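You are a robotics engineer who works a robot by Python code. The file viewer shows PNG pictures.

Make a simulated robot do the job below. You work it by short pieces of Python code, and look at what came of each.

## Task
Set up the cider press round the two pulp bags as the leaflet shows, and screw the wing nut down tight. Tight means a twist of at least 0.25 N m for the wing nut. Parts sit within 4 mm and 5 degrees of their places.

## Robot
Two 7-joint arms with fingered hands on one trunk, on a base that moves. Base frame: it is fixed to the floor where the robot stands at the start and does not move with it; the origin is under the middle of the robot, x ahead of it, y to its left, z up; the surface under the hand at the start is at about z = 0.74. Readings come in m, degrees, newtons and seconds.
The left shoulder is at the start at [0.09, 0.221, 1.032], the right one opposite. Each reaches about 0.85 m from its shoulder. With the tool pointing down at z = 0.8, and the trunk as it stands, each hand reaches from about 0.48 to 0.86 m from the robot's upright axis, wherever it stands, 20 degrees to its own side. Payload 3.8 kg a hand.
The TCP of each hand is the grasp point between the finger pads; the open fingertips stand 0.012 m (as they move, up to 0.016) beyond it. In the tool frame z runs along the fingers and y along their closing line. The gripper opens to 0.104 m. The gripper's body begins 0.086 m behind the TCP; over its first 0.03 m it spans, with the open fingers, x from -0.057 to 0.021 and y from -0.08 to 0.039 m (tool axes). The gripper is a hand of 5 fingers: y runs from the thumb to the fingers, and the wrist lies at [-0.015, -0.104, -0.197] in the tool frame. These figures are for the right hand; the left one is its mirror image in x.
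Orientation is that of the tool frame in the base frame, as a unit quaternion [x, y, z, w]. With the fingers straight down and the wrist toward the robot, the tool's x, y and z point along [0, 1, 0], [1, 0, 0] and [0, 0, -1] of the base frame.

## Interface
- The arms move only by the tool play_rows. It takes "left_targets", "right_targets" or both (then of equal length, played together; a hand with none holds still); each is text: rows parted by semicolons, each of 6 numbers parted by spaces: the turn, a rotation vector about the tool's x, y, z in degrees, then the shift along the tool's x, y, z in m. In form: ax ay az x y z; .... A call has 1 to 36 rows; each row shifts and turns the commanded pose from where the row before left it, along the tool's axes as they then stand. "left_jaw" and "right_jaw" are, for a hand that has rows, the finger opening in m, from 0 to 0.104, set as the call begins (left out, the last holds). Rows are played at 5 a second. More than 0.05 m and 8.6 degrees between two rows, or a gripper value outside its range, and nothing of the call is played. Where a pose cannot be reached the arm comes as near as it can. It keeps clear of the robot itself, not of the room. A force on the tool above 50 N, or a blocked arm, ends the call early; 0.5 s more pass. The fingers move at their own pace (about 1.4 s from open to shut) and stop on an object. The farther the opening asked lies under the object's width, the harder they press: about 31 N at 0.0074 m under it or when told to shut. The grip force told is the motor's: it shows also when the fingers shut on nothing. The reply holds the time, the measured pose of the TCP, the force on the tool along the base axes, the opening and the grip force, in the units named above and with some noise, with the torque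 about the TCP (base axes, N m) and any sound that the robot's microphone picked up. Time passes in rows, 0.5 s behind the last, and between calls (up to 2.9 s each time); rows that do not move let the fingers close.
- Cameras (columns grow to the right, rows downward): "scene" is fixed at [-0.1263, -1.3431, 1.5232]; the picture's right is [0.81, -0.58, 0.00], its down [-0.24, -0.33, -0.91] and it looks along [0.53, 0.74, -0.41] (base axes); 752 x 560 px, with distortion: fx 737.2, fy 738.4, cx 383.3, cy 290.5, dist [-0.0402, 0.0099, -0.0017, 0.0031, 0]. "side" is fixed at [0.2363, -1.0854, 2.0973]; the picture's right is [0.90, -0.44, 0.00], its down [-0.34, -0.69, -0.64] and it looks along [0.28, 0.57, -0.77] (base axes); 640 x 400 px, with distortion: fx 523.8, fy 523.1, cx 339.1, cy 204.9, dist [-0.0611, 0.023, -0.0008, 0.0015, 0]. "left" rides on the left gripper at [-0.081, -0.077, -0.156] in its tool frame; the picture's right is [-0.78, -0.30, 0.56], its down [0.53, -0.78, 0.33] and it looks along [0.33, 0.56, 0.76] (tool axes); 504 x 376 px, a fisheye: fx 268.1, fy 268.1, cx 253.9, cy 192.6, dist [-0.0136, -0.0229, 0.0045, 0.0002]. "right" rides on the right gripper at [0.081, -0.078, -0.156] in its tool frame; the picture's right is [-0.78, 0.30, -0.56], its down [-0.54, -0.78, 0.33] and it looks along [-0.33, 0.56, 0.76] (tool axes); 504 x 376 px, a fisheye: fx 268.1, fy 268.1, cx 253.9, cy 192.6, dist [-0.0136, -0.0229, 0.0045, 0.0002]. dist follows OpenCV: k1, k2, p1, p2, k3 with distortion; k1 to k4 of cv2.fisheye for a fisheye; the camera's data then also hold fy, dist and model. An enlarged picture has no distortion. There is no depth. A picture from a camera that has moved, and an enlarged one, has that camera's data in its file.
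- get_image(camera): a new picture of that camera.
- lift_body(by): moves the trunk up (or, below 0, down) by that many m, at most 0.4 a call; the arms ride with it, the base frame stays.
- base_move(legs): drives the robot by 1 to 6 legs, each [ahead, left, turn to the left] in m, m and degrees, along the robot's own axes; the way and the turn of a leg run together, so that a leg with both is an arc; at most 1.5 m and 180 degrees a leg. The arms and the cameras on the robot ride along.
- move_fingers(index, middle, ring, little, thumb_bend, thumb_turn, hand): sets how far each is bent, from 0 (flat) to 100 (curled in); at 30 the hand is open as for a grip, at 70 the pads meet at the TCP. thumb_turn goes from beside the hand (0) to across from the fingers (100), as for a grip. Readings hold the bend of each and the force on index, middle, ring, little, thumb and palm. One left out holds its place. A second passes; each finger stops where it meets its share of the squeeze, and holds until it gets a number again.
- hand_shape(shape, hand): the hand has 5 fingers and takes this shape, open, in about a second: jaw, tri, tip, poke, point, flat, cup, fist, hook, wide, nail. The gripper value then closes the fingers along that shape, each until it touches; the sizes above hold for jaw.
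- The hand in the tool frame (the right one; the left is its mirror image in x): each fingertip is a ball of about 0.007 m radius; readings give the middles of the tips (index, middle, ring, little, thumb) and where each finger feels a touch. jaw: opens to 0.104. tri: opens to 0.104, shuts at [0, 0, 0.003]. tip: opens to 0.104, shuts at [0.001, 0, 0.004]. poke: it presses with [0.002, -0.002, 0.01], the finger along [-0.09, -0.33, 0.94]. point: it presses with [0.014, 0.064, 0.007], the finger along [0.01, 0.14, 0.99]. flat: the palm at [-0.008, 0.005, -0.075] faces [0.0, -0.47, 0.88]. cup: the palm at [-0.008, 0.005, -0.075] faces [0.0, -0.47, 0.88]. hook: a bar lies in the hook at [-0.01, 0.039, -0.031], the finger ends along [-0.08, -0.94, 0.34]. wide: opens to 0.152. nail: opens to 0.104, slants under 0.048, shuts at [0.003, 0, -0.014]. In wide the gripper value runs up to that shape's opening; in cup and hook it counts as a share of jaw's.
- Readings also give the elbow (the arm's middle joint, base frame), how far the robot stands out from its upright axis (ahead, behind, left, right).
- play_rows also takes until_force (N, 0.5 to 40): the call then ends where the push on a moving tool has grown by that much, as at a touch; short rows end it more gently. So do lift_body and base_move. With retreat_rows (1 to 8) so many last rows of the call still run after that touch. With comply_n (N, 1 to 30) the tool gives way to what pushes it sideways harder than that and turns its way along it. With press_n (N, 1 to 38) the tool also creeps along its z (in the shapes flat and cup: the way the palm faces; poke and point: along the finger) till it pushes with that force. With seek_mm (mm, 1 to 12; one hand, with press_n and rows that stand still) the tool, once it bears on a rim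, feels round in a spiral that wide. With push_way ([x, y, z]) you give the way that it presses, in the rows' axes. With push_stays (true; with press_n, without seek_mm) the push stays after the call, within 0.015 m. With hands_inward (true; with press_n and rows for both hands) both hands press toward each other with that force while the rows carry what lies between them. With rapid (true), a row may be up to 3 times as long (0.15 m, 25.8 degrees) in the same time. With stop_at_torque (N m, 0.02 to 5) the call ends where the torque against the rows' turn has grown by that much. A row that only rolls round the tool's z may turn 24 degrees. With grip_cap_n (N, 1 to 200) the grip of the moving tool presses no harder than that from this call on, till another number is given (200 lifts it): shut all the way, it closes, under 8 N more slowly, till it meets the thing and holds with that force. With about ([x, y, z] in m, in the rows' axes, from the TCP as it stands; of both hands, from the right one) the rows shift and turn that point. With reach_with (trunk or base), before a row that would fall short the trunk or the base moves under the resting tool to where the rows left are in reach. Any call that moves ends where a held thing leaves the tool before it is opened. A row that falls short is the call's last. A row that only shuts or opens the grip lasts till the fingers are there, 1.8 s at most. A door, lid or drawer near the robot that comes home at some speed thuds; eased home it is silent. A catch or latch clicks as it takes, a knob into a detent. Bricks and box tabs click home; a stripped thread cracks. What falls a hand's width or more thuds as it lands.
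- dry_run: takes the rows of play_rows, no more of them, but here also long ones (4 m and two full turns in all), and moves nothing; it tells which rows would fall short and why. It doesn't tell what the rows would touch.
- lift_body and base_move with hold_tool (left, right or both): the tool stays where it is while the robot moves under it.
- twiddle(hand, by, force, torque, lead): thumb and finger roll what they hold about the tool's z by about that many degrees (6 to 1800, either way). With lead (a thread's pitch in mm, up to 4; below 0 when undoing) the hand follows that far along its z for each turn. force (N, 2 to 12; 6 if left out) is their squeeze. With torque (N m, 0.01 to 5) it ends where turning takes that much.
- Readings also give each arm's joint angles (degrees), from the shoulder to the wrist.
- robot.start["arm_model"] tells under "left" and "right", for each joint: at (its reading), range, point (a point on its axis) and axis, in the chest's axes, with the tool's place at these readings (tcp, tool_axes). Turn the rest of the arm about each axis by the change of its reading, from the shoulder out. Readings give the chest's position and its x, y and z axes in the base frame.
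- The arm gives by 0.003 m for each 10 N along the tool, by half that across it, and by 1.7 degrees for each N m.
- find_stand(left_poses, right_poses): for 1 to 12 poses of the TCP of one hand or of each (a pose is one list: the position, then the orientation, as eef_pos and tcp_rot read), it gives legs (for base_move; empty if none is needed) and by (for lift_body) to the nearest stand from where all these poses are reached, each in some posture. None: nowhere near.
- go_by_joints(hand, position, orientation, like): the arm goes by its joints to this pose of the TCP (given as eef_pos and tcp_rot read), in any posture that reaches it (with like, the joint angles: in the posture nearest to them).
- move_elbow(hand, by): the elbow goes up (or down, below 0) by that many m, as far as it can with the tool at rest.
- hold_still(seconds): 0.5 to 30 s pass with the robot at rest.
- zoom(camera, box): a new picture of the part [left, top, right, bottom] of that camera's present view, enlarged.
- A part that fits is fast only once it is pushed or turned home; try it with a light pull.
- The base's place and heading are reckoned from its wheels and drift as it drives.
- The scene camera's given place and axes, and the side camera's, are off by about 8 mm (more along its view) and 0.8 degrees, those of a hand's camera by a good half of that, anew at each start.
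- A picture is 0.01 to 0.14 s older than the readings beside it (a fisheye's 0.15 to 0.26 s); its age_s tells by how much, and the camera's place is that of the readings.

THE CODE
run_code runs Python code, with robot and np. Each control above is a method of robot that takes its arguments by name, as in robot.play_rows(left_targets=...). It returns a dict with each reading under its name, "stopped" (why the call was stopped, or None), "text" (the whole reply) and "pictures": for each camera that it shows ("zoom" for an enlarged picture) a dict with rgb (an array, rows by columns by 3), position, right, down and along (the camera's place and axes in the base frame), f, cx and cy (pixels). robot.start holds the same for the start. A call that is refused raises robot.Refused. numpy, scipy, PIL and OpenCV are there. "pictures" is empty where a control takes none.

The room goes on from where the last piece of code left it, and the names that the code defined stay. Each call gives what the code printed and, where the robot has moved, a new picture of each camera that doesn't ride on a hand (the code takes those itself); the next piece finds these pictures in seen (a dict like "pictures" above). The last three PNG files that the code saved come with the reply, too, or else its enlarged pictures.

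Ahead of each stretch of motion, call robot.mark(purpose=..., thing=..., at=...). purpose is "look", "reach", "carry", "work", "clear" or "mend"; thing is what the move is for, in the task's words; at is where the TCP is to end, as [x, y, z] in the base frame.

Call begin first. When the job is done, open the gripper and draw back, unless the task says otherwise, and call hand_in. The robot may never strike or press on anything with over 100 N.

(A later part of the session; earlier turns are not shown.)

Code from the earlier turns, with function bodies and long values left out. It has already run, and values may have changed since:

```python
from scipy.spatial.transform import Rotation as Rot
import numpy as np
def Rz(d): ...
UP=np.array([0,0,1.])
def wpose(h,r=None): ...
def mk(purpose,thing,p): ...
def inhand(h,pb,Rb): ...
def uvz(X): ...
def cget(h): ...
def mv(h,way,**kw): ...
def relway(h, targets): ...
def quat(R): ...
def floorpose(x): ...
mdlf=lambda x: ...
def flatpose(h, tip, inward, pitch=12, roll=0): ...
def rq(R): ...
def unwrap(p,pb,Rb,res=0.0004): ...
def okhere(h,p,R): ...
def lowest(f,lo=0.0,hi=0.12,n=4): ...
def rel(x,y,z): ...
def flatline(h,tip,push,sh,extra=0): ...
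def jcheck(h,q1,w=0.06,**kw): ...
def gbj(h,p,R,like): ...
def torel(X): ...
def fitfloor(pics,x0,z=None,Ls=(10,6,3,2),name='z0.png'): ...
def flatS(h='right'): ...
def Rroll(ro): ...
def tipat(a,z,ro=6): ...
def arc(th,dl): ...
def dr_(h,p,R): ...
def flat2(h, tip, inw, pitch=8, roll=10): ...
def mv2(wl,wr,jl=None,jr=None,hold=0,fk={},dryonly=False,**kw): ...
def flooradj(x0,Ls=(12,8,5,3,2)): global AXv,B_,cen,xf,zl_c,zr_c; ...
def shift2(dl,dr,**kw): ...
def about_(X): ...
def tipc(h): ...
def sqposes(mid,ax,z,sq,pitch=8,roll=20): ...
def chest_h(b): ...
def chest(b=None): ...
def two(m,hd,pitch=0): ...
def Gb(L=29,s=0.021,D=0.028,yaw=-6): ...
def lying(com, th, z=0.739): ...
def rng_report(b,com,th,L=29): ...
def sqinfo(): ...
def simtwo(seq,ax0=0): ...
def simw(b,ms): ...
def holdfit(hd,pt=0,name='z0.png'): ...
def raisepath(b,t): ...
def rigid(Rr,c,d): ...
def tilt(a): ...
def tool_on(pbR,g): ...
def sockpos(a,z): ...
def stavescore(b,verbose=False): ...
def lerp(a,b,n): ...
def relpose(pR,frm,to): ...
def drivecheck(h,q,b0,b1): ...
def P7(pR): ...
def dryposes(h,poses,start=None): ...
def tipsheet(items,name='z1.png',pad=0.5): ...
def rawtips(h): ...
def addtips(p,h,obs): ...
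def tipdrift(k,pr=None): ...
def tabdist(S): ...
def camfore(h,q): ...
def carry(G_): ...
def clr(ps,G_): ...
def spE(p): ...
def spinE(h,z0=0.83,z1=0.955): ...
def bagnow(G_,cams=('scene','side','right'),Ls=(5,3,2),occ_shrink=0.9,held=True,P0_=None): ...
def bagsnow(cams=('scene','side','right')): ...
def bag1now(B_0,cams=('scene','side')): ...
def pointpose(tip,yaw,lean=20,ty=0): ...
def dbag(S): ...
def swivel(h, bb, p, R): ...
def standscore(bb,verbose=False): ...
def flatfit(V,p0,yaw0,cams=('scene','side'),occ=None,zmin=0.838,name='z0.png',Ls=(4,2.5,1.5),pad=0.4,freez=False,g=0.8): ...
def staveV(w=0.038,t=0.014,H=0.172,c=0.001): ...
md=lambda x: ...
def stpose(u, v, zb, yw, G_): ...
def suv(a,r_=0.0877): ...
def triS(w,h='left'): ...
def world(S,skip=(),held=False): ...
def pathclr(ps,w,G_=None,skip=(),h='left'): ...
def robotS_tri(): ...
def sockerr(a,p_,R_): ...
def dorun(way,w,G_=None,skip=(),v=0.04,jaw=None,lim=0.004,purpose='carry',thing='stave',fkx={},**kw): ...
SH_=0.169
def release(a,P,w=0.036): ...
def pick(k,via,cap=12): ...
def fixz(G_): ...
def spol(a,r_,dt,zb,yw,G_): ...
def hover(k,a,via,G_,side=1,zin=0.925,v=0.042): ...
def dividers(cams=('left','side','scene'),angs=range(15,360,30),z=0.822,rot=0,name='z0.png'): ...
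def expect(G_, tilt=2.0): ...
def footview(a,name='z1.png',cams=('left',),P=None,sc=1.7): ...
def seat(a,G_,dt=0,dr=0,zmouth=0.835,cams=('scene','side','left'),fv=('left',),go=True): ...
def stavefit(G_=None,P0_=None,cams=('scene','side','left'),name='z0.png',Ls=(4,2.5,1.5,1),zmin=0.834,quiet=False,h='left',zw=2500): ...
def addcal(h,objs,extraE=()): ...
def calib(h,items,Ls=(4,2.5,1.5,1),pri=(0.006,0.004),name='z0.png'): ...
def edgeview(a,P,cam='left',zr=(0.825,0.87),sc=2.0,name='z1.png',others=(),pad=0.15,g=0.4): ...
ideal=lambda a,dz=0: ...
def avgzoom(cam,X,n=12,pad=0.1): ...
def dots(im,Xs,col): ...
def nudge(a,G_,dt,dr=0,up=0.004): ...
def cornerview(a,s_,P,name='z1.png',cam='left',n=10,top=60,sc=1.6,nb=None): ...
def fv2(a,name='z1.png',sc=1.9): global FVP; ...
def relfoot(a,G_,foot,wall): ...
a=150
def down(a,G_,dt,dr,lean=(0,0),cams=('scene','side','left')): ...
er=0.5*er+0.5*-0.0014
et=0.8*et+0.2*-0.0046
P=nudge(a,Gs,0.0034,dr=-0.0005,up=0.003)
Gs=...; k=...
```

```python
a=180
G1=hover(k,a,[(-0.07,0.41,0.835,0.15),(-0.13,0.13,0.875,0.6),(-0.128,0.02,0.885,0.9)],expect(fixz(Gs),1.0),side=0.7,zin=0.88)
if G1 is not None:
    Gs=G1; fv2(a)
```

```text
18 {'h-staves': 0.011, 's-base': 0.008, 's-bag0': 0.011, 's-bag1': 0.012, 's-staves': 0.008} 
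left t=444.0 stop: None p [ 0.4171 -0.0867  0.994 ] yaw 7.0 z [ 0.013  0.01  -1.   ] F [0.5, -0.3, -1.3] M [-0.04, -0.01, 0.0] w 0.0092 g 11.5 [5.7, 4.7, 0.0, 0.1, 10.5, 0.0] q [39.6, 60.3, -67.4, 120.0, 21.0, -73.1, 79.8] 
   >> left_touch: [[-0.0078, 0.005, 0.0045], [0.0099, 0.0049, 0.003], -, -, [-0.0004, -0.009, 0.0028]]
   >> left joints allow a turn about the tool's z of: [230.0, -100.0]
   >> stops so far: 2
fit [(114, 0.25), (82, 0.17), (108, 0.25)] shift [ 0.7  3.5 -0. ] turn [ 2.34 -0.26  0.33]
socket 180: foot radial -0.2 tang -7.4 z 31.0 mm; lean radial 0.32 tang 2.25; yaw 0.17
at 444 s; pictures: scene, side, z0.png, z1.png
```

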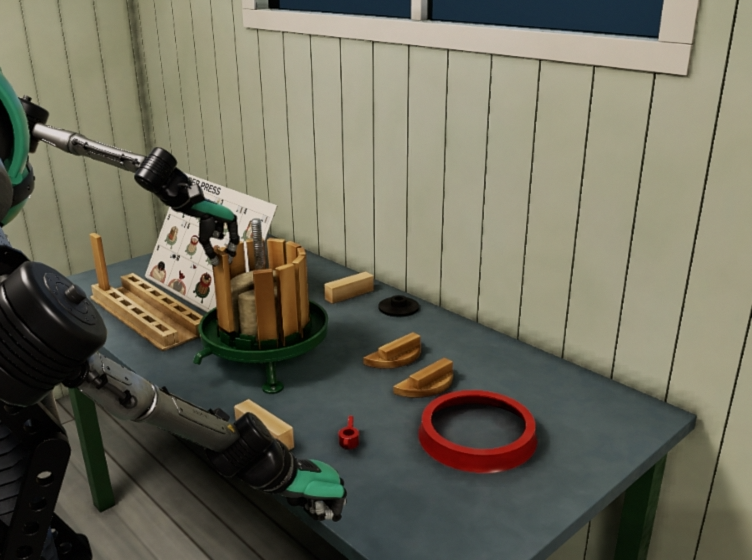

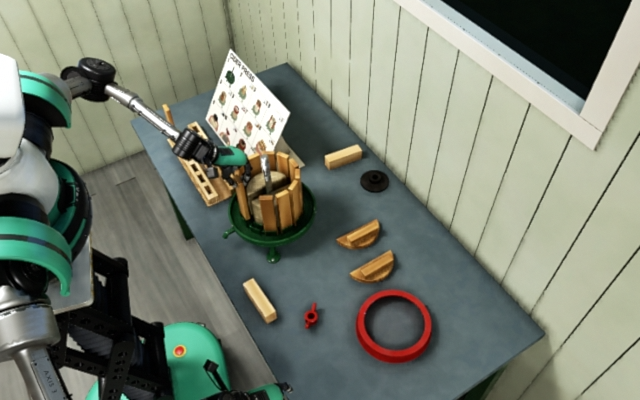

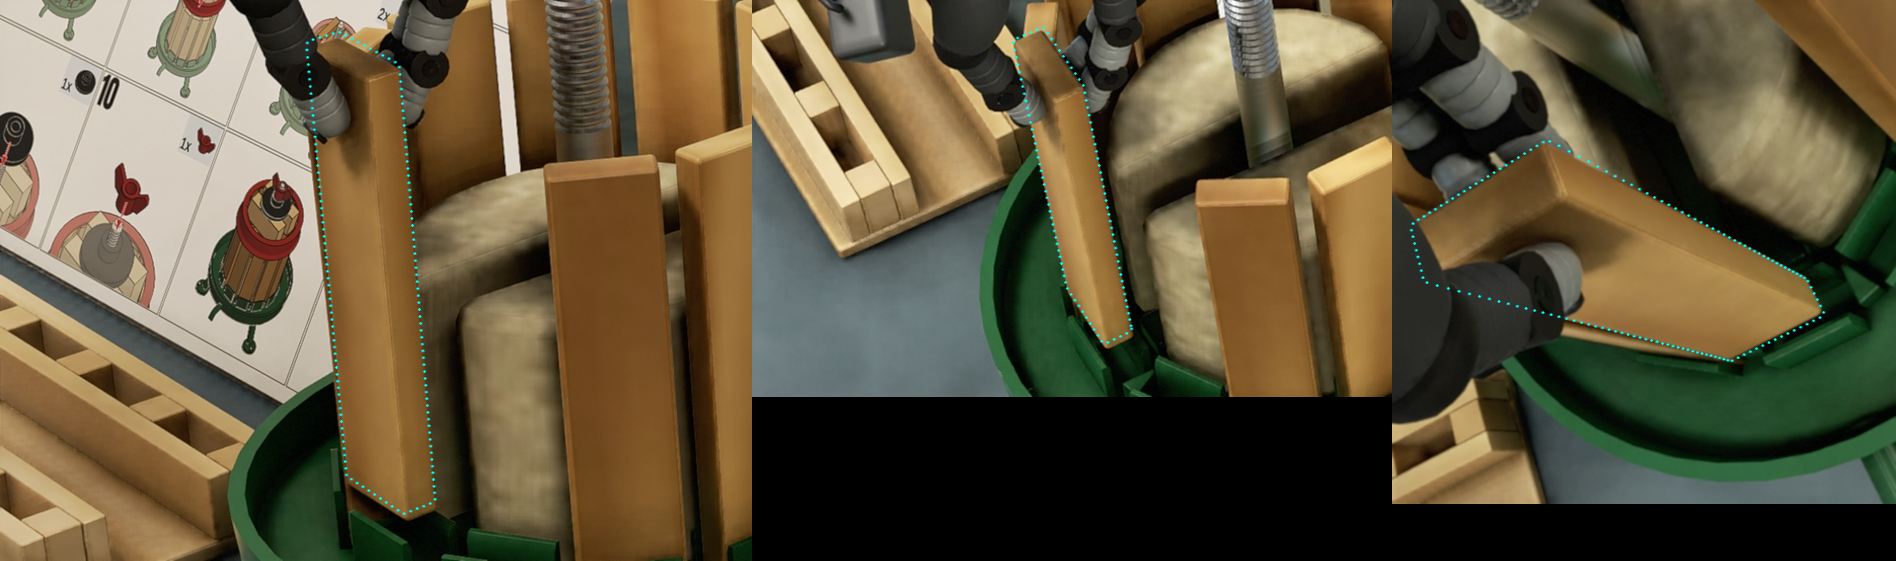

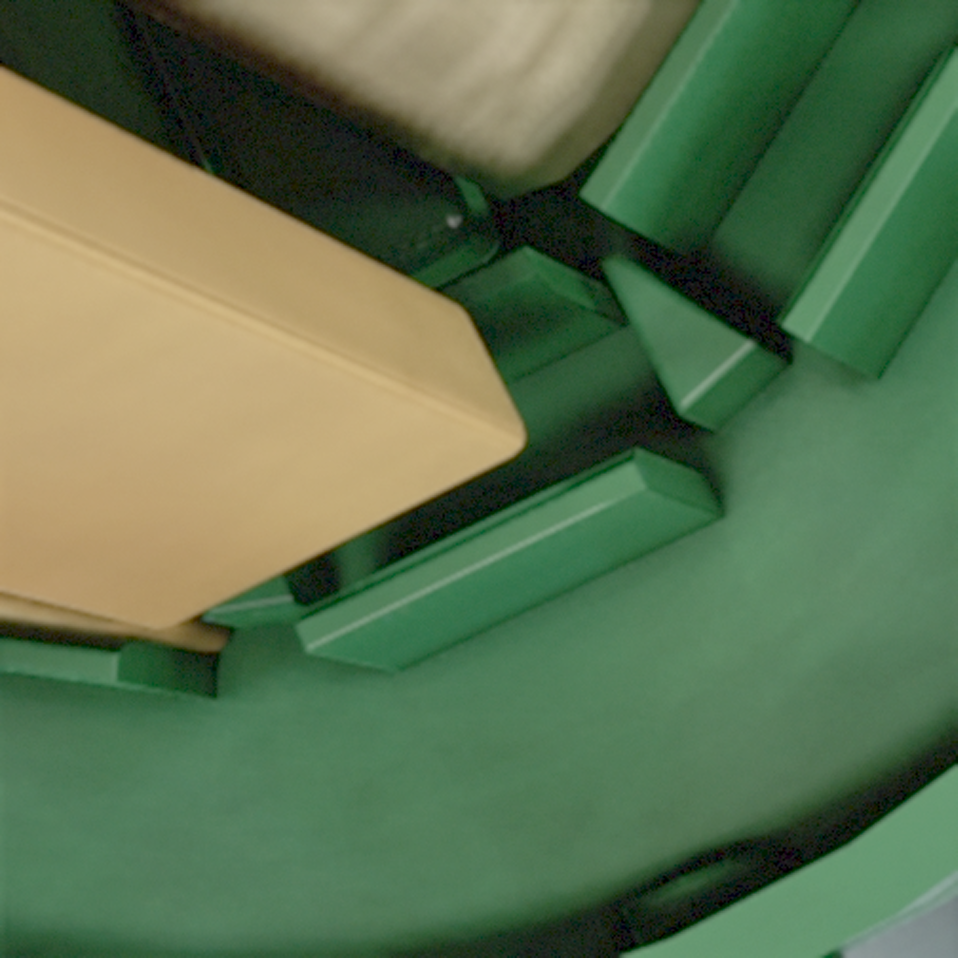

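```python
def tomouth(a,G_,dt,dr,lean=(0,0),z=0.8355,yaw=0):
    p_,R_=cget('left'); Ra=Rz(6.7+a); d=Ra@[dr,dt,0]; zf=(lambda p,R: (p+R@G_[0])[2]-SH_)(*wpose('left'))
    ft=R_@(G_[0]-G_[1][:,2]*SH_); dR=Rot.from_rotvec(Ra@np.radians([lean[1],-lean[0],-yaw])).as_matrix(); d=d-(dR@ft-ft); R2=dR@R_
    mk('carry','stave',p_+d+UP*(0.81-zf)); r=mv('left',[(p_+d+UP*(z-zf),R2)],fk=dict(v=0.006,w=2,sig=0.3),quiet=True)
    p_,R_,pics=stavefit(G_); sockerr(a,p_,R_); fv2(a)
er,et=relfoot(a,Gs,[(165,629.4),(534,447.6)],[(306,653),(645,486)])
tomouth(a,Gs,-(et-0.0074)/2,-er/2,lean=(0.2,2.1))
```

```text
foot z 0.8408, width 36.7, wall 33.5 at [10.5 -0.8] rel radial -0.7 tang -6.6 yaw -0.4
fit [(127, 0.23), (88, 0.22), (109, 0.12)] shift [-0.  -0.1 -0. ] turn [ 0.21 -0.54  0.77]
socket 180: foot radial -1.1 tang -1.6 z 26.1 mm; lean radial 0.74 tang 0.30; yaw 1.09
at 445 s; pictures: scene, side, z0.png, z1.png
```

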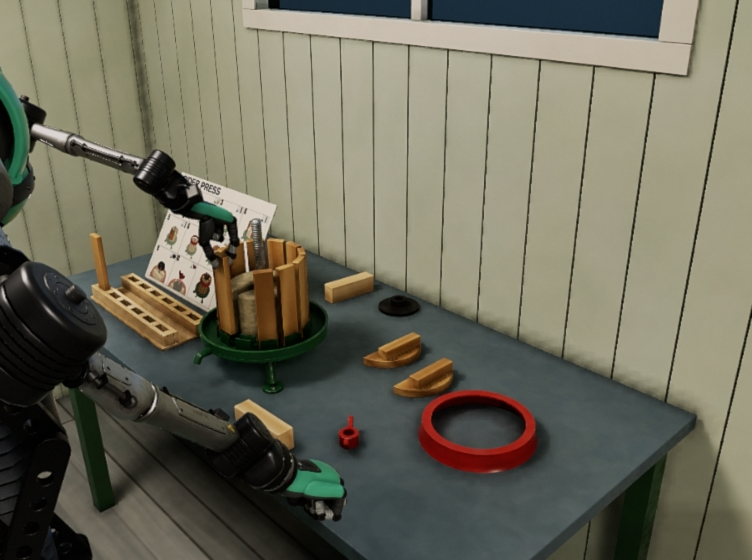

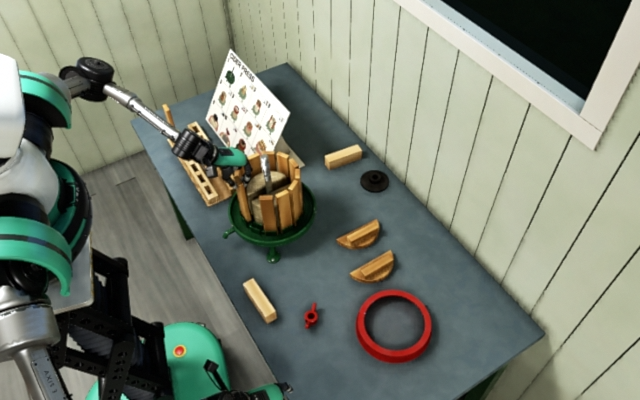

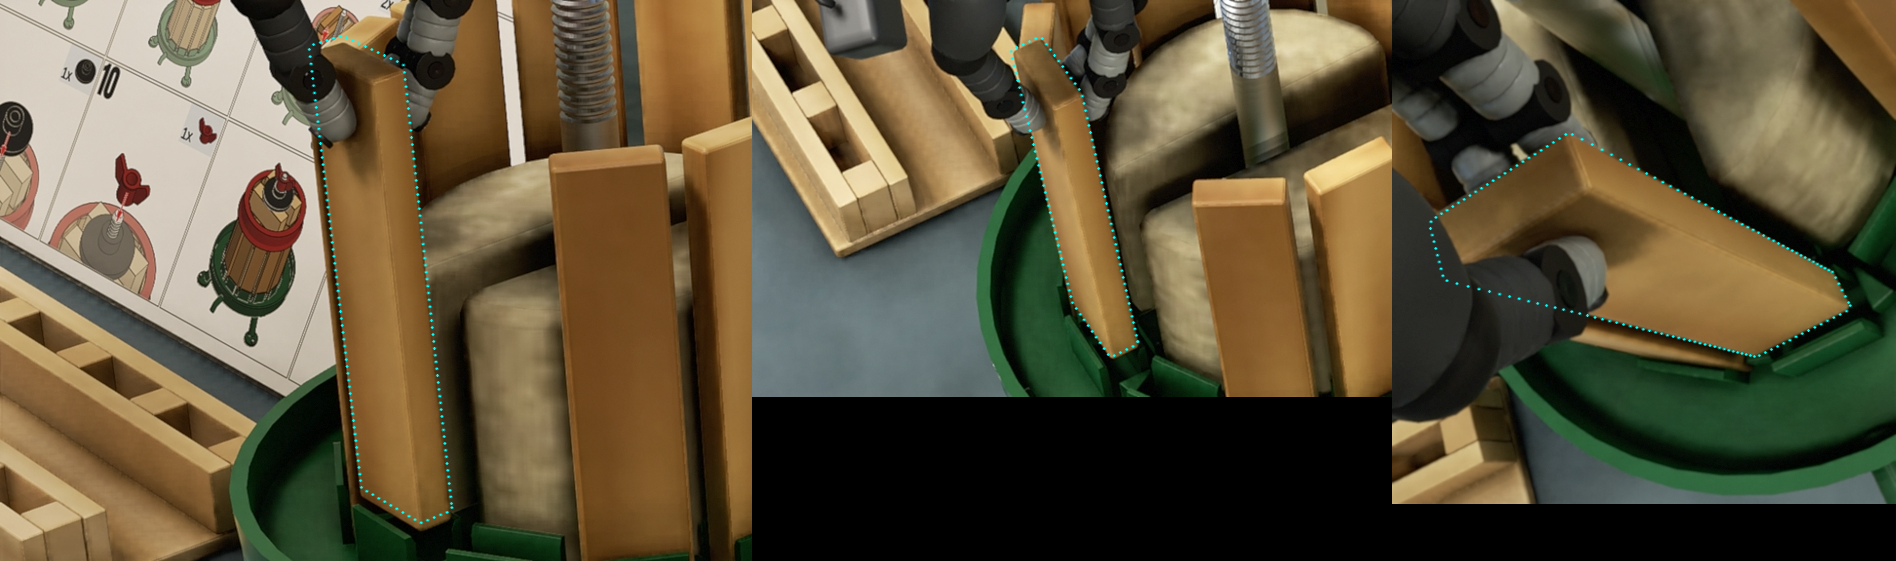

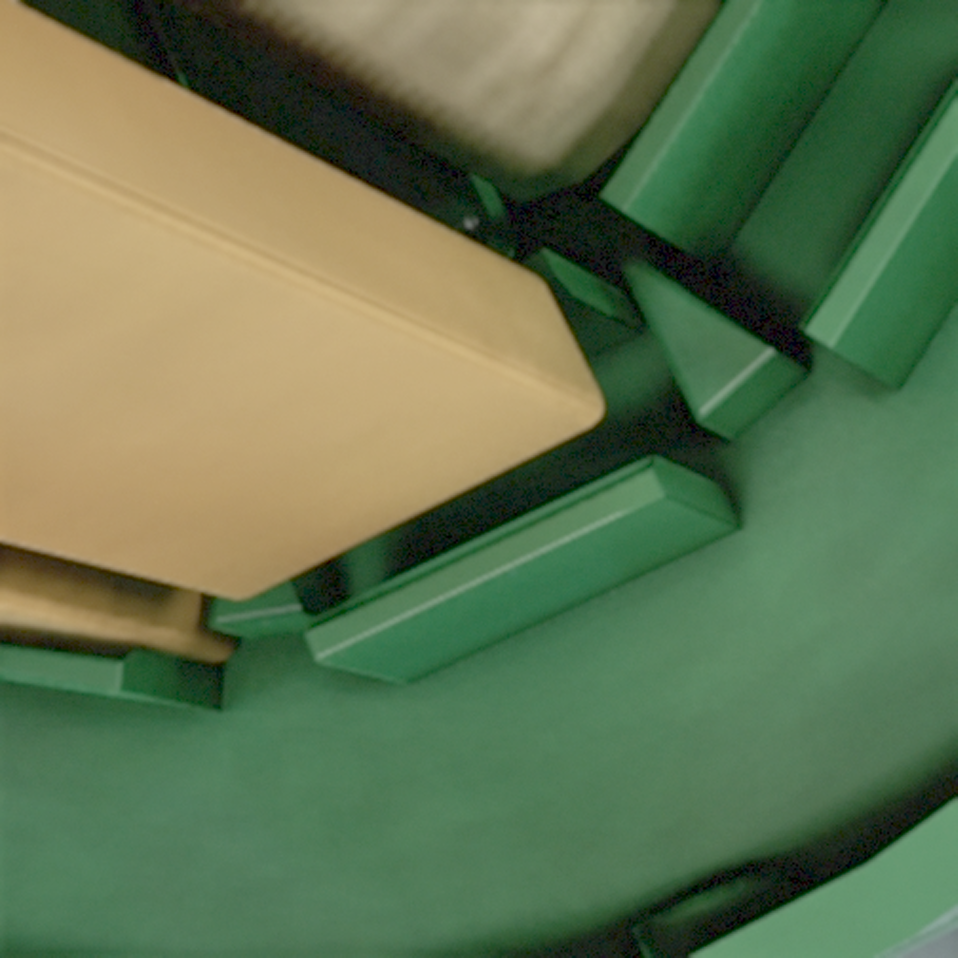

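```python
er,et=relfoot(a,Gs,[(239.4,601.7),(612.8,418.3)],[(317,661),(664,495)])
er=0.6*er+0.4*-0.0011; et=0.85*et+0.15*-0.0016; print(er,et)
if abs(er)<0.004 and abs(et)<0.004:
    P=down(a,Gs,-et,-er); print(P); fv2(a)
```

```text
foot z 0.8361, width 36.9, wall 33.9 at [11.7  0.1] rel radial -2.3 tang -1.7 yaw 0.1
-0.001813399170213429 -0.0016968286216177584
tcp shift [1.8 1.7 0. ]
stopped in row 7 (le [0.1, -0.4, 1.1] foot z by the arm 0.8236
fit [(107, 0.21), (66, 0.2), (83, 0.22)] shift [-2.3  0.1 -0.1] turn [-0.34 -1.07 -1.52]
socket 180: foot radial -0.2 tang 2.6 z 13.5 mm; lean radial 1.20 tang -0.33; yaw -1.19
None
at 447 s; pictures: scene, side, z0.png, z1.png
```

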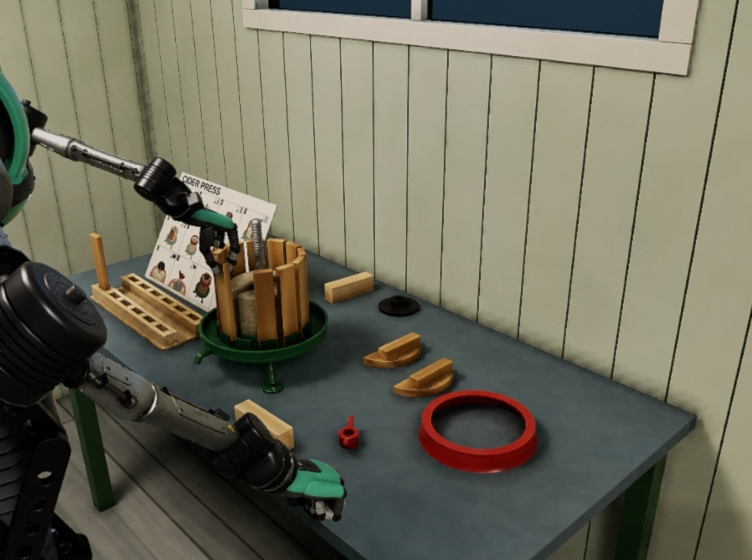

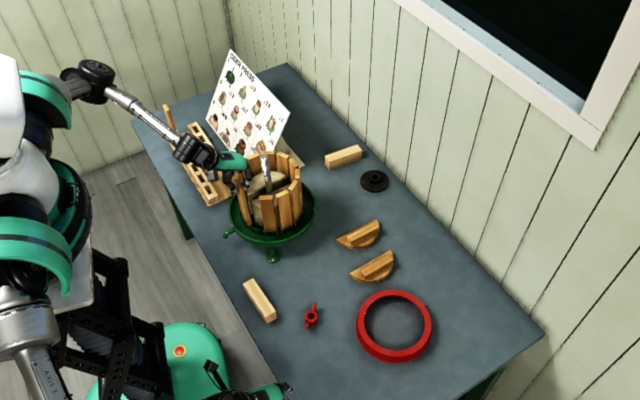

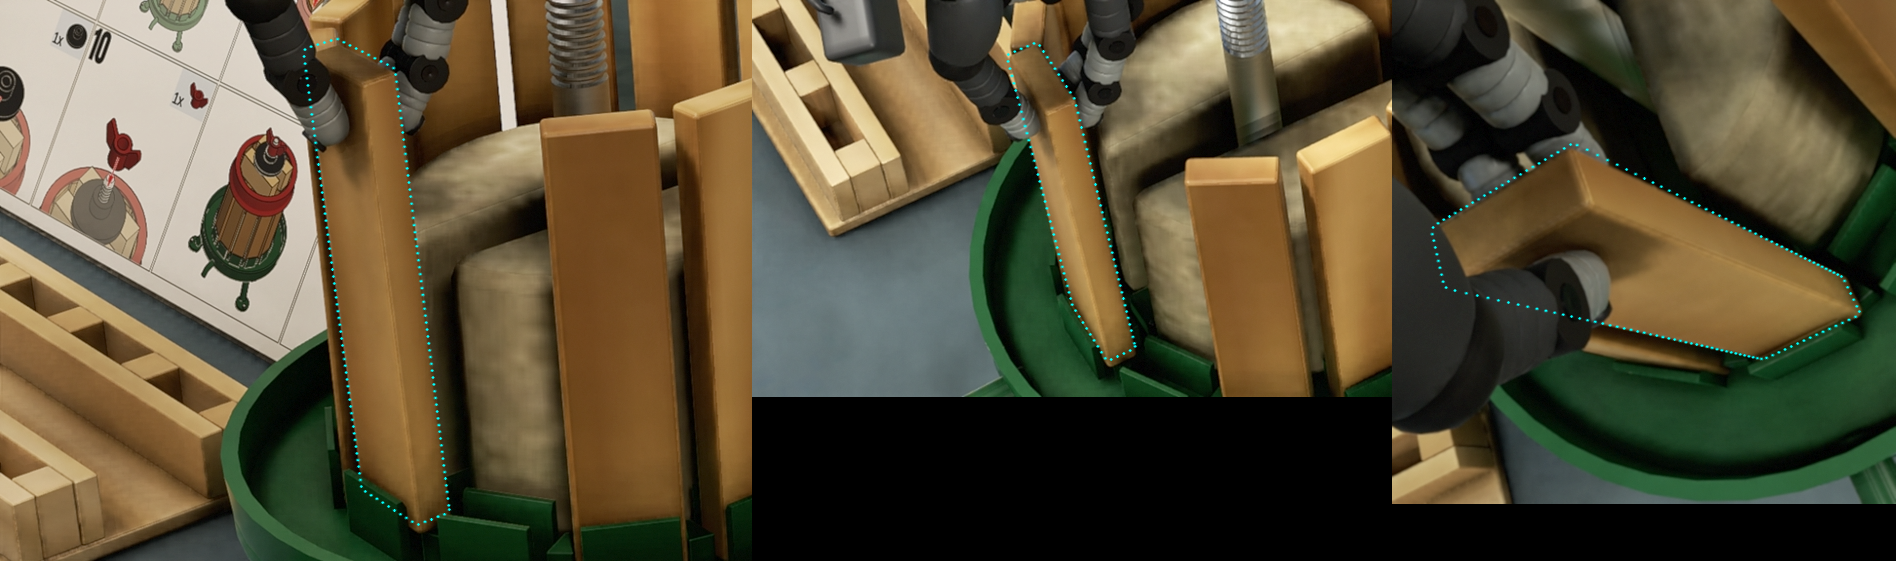

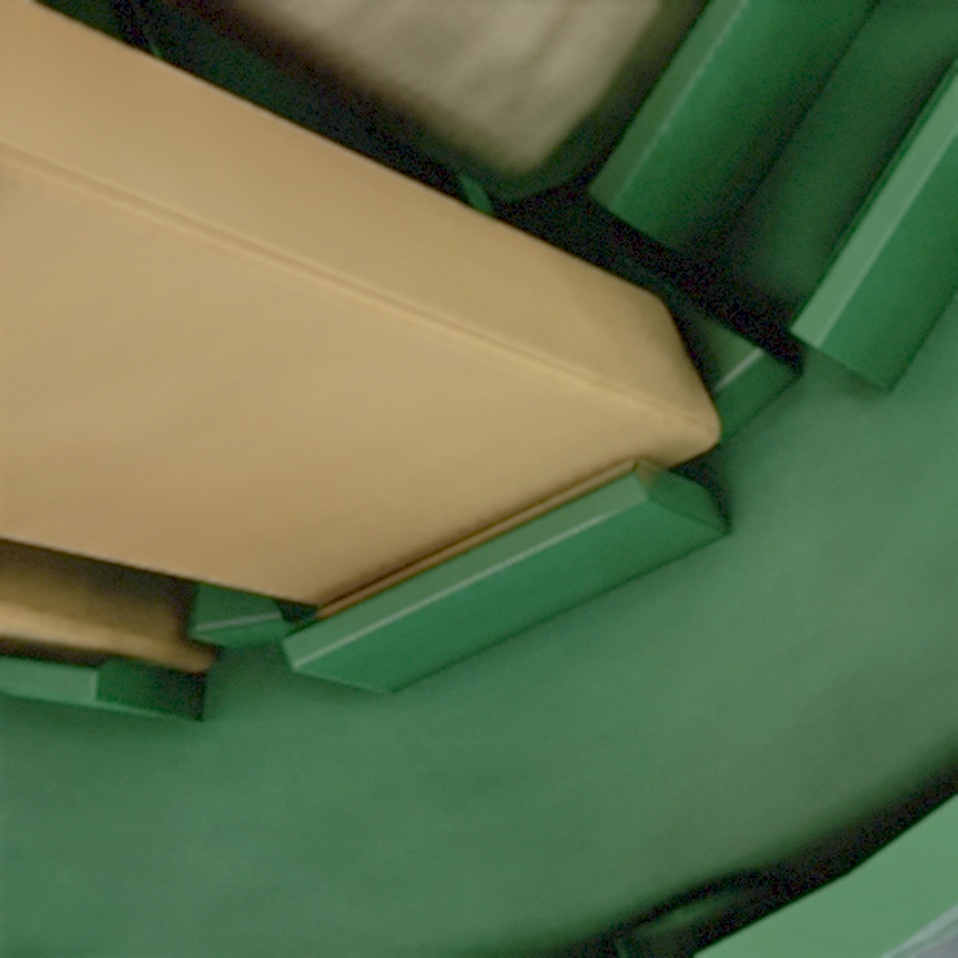

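```python
P=nudge(a,Gs,-0.0032,dr=-0.0003,up=0.002); print(P); fv2(a)
```

```text
[-0.4, -0.5, 0.1] foot z by the arm 0.8219
fit [(111, 0.12), (69, 0.2), (86, 0.42)] shift [-0.7  0.8  0.2] turn [-3.24 -0.14 -1.36]
socket 180: foot radial 1.8 tang 6.4 z 12.3 mm; lean radial -0.01 tang -3.18; yaw -1.10
None
at 449 s; pictures: scene, side, z0.png, z1.png
```

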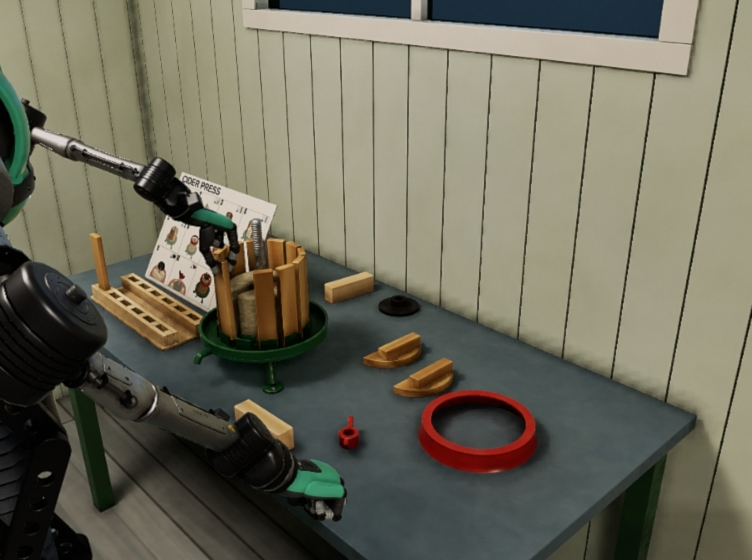

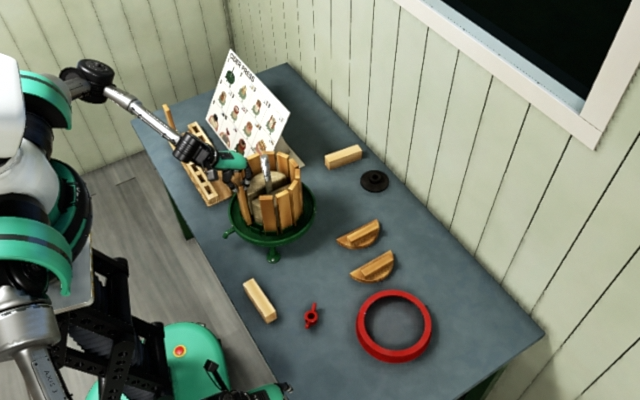

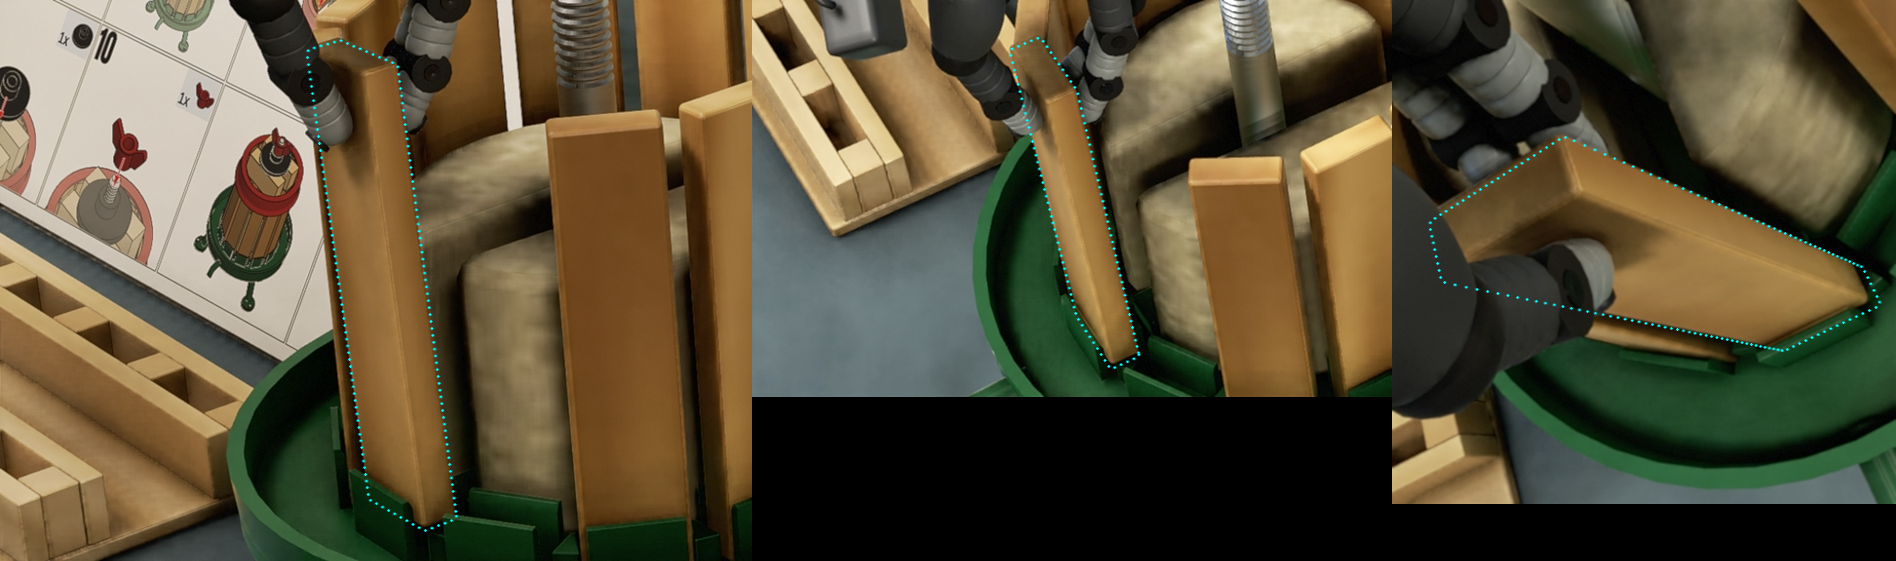

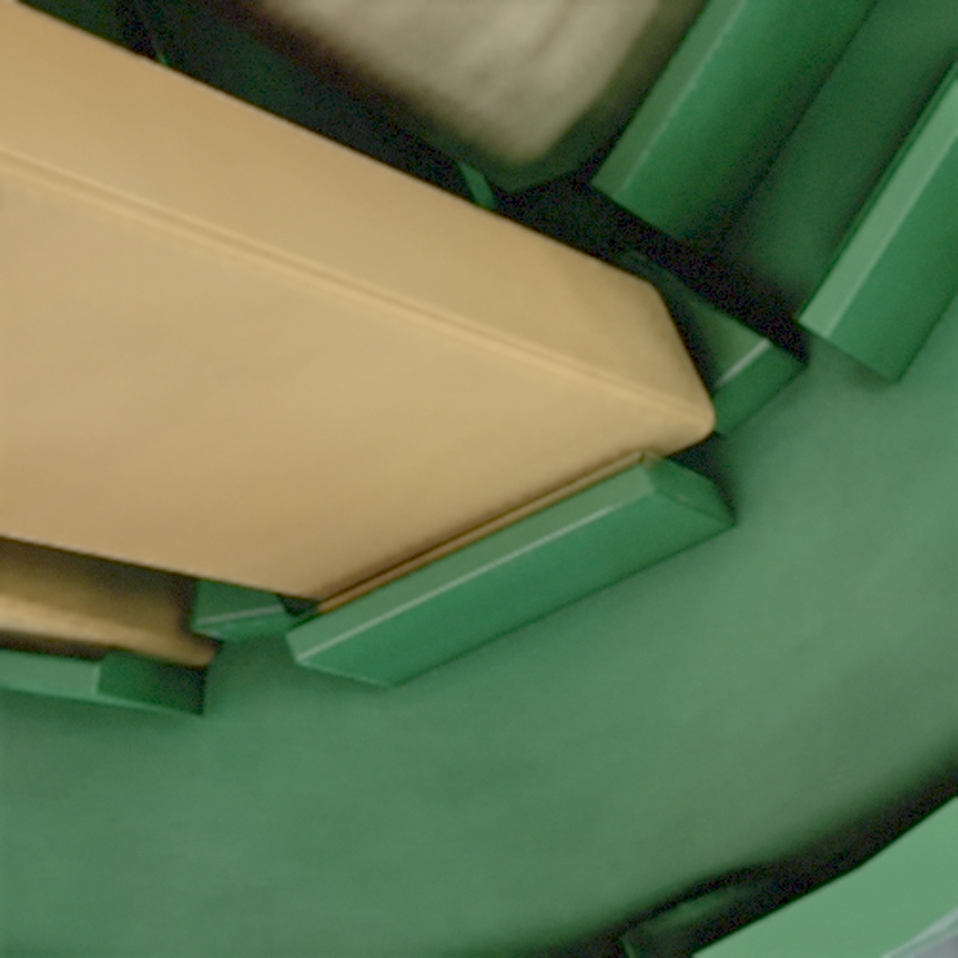

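```python
p_,R_=cget('left'); Ra=Rz(6.7+a); dR=Rot.from_rotvec(Ra@np.radians([-1.1,0,0])).as_matrix()
print('foot shift',Ra.T@(dR@[0,0,-0.155]))
mk('mend','stave',p_+0.005*UP)
r=mv('left',[(p_+0.004*UP,R_,0.002),(p_+0.006*UP+Ra@[-0.0005,0,0],dR@R_)],fk=dict(v=0.005,w=2,sig=0.2))
p_,R_,pics=stavefit(Gs,Ls=(9,6,4,2.5,1.5,1)); sockerr(a,p_,R_); fv2(a)
```

```text
foot shift [-0.    -0.003 -0.155]
left t=450.1 stop: None p [ 0.4159 -0.087   0.9809] yaw 7.1 z [ 0.014 -0.007 -1.   ] F [0.2, -0.1, -0.3] M [0.01, 0.01, 0.0] w 0.0086 g 11.9 [6.7, 4.5, 0.0, 0.0, 11.3, 0.1] q [37.6, 60.3, -67.1, 119.0, 19.5, -70.8, 80.6] 
   >> left_touch: [[-0.0091, 0.0038, 0.0039], [0.0086, 0.0054, 0.0045], -, -, [-0.0009, -0.0097, 0.0035]]
   >> left joints allow a turn about the tool's z of: [230.0, -100.0]
   >> stops so far: 2
fit [(119, 0.16), (71, 0.16), (79, 0.17)] shift [-1.   0.5  0. ] turn [-2.42 -0.54 -1.4 ]
socket 180: foot radial 1.4 tang 2.2 z 17.8 mm; lean radial 0.51 tang -1.20; yaw -1.06
at 450 s; pictures: scene, side, z0.png, z1.png
```

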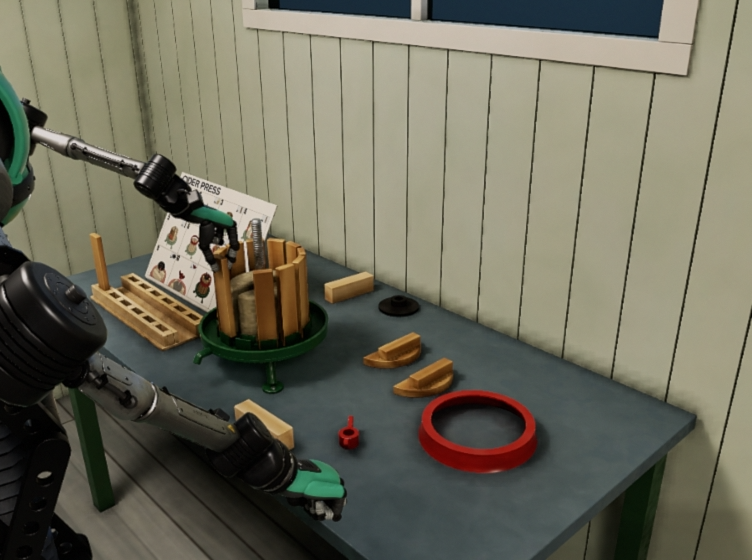

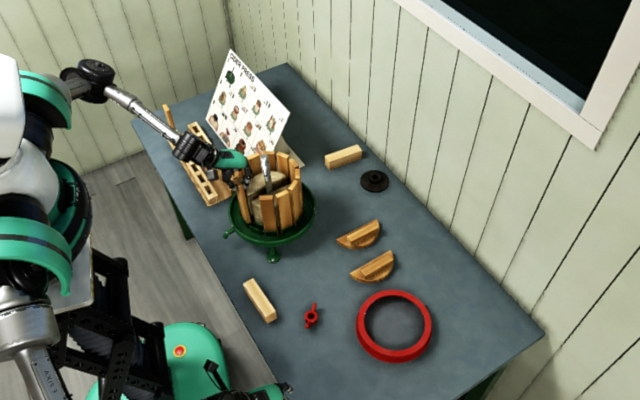

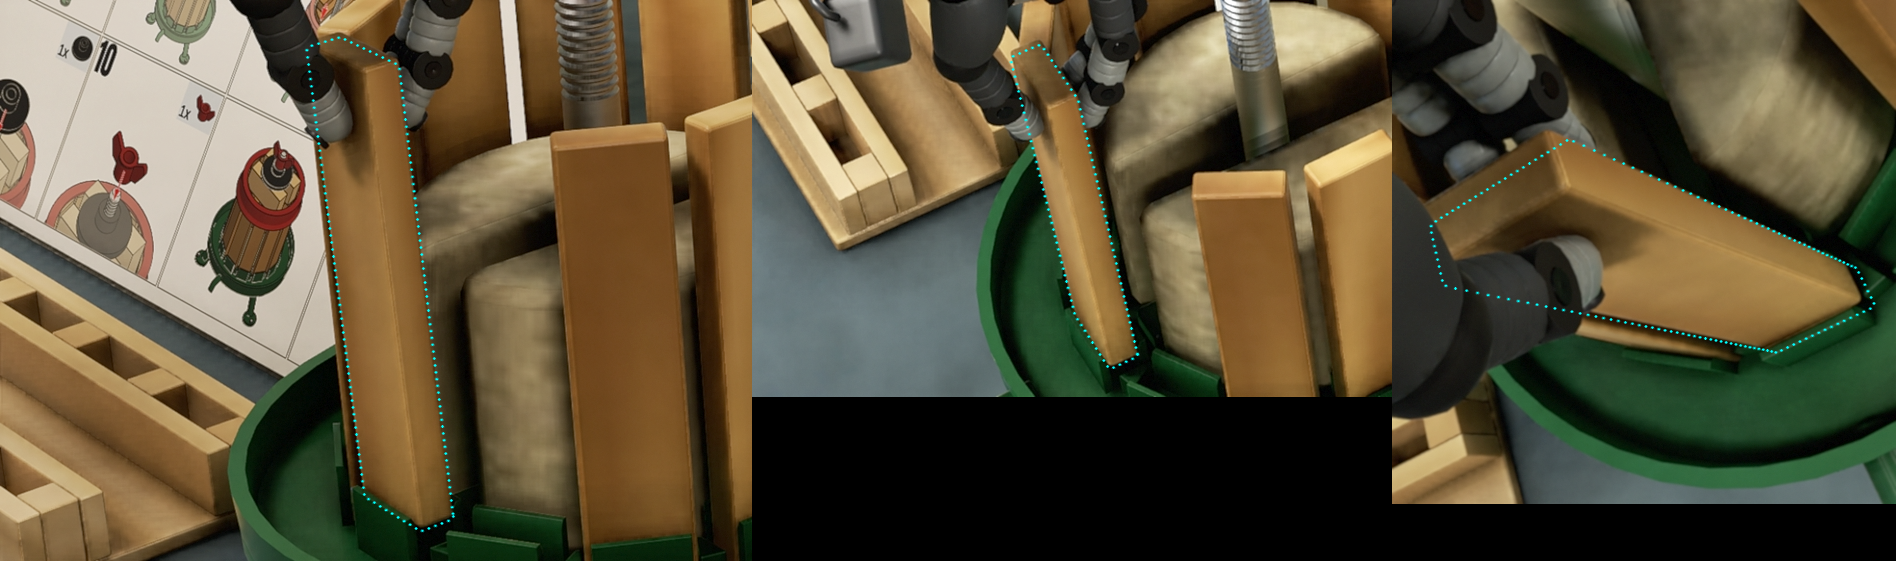

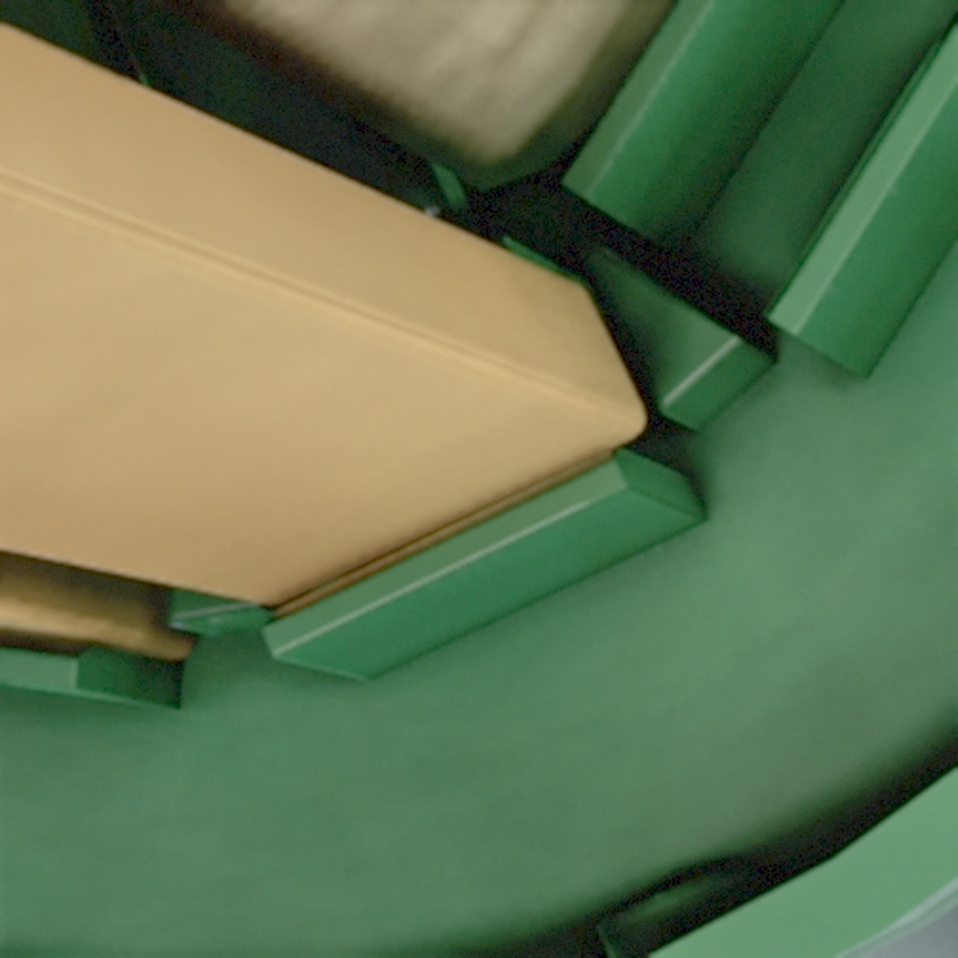

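```python
Gs=inhand('left',p_,R_)
P=down(a,Gs,-0.0009,-0.0002); print(P); fv2(a)
```

```text
tcp shift [-0.2 -0.9  0. ]
None [0.6, 0.5, 2.8] foot z by the arm 0.8081
fit [(98, 0.13), (58, 0.12), (62, 0.11)] shift [1.3 0.4 0.1] turn [0.19 0.6  0.03]
socket 180: foot radial 0.4 tang -0.7 z -1.8 mm; lean radial 0.10 tang -0.94; yaw -1.03
(array([ 0.4148, -0.0837,  0.9771]), array([[ 0.9951, -0.0987, -0.0036],
       [ 0.0988,  0.995 ,  0.0162],
       [ 0.002 , -0.0164,  0.9999]]))
at 452 s; pictures: scene, side, z0.png, z1.png
```

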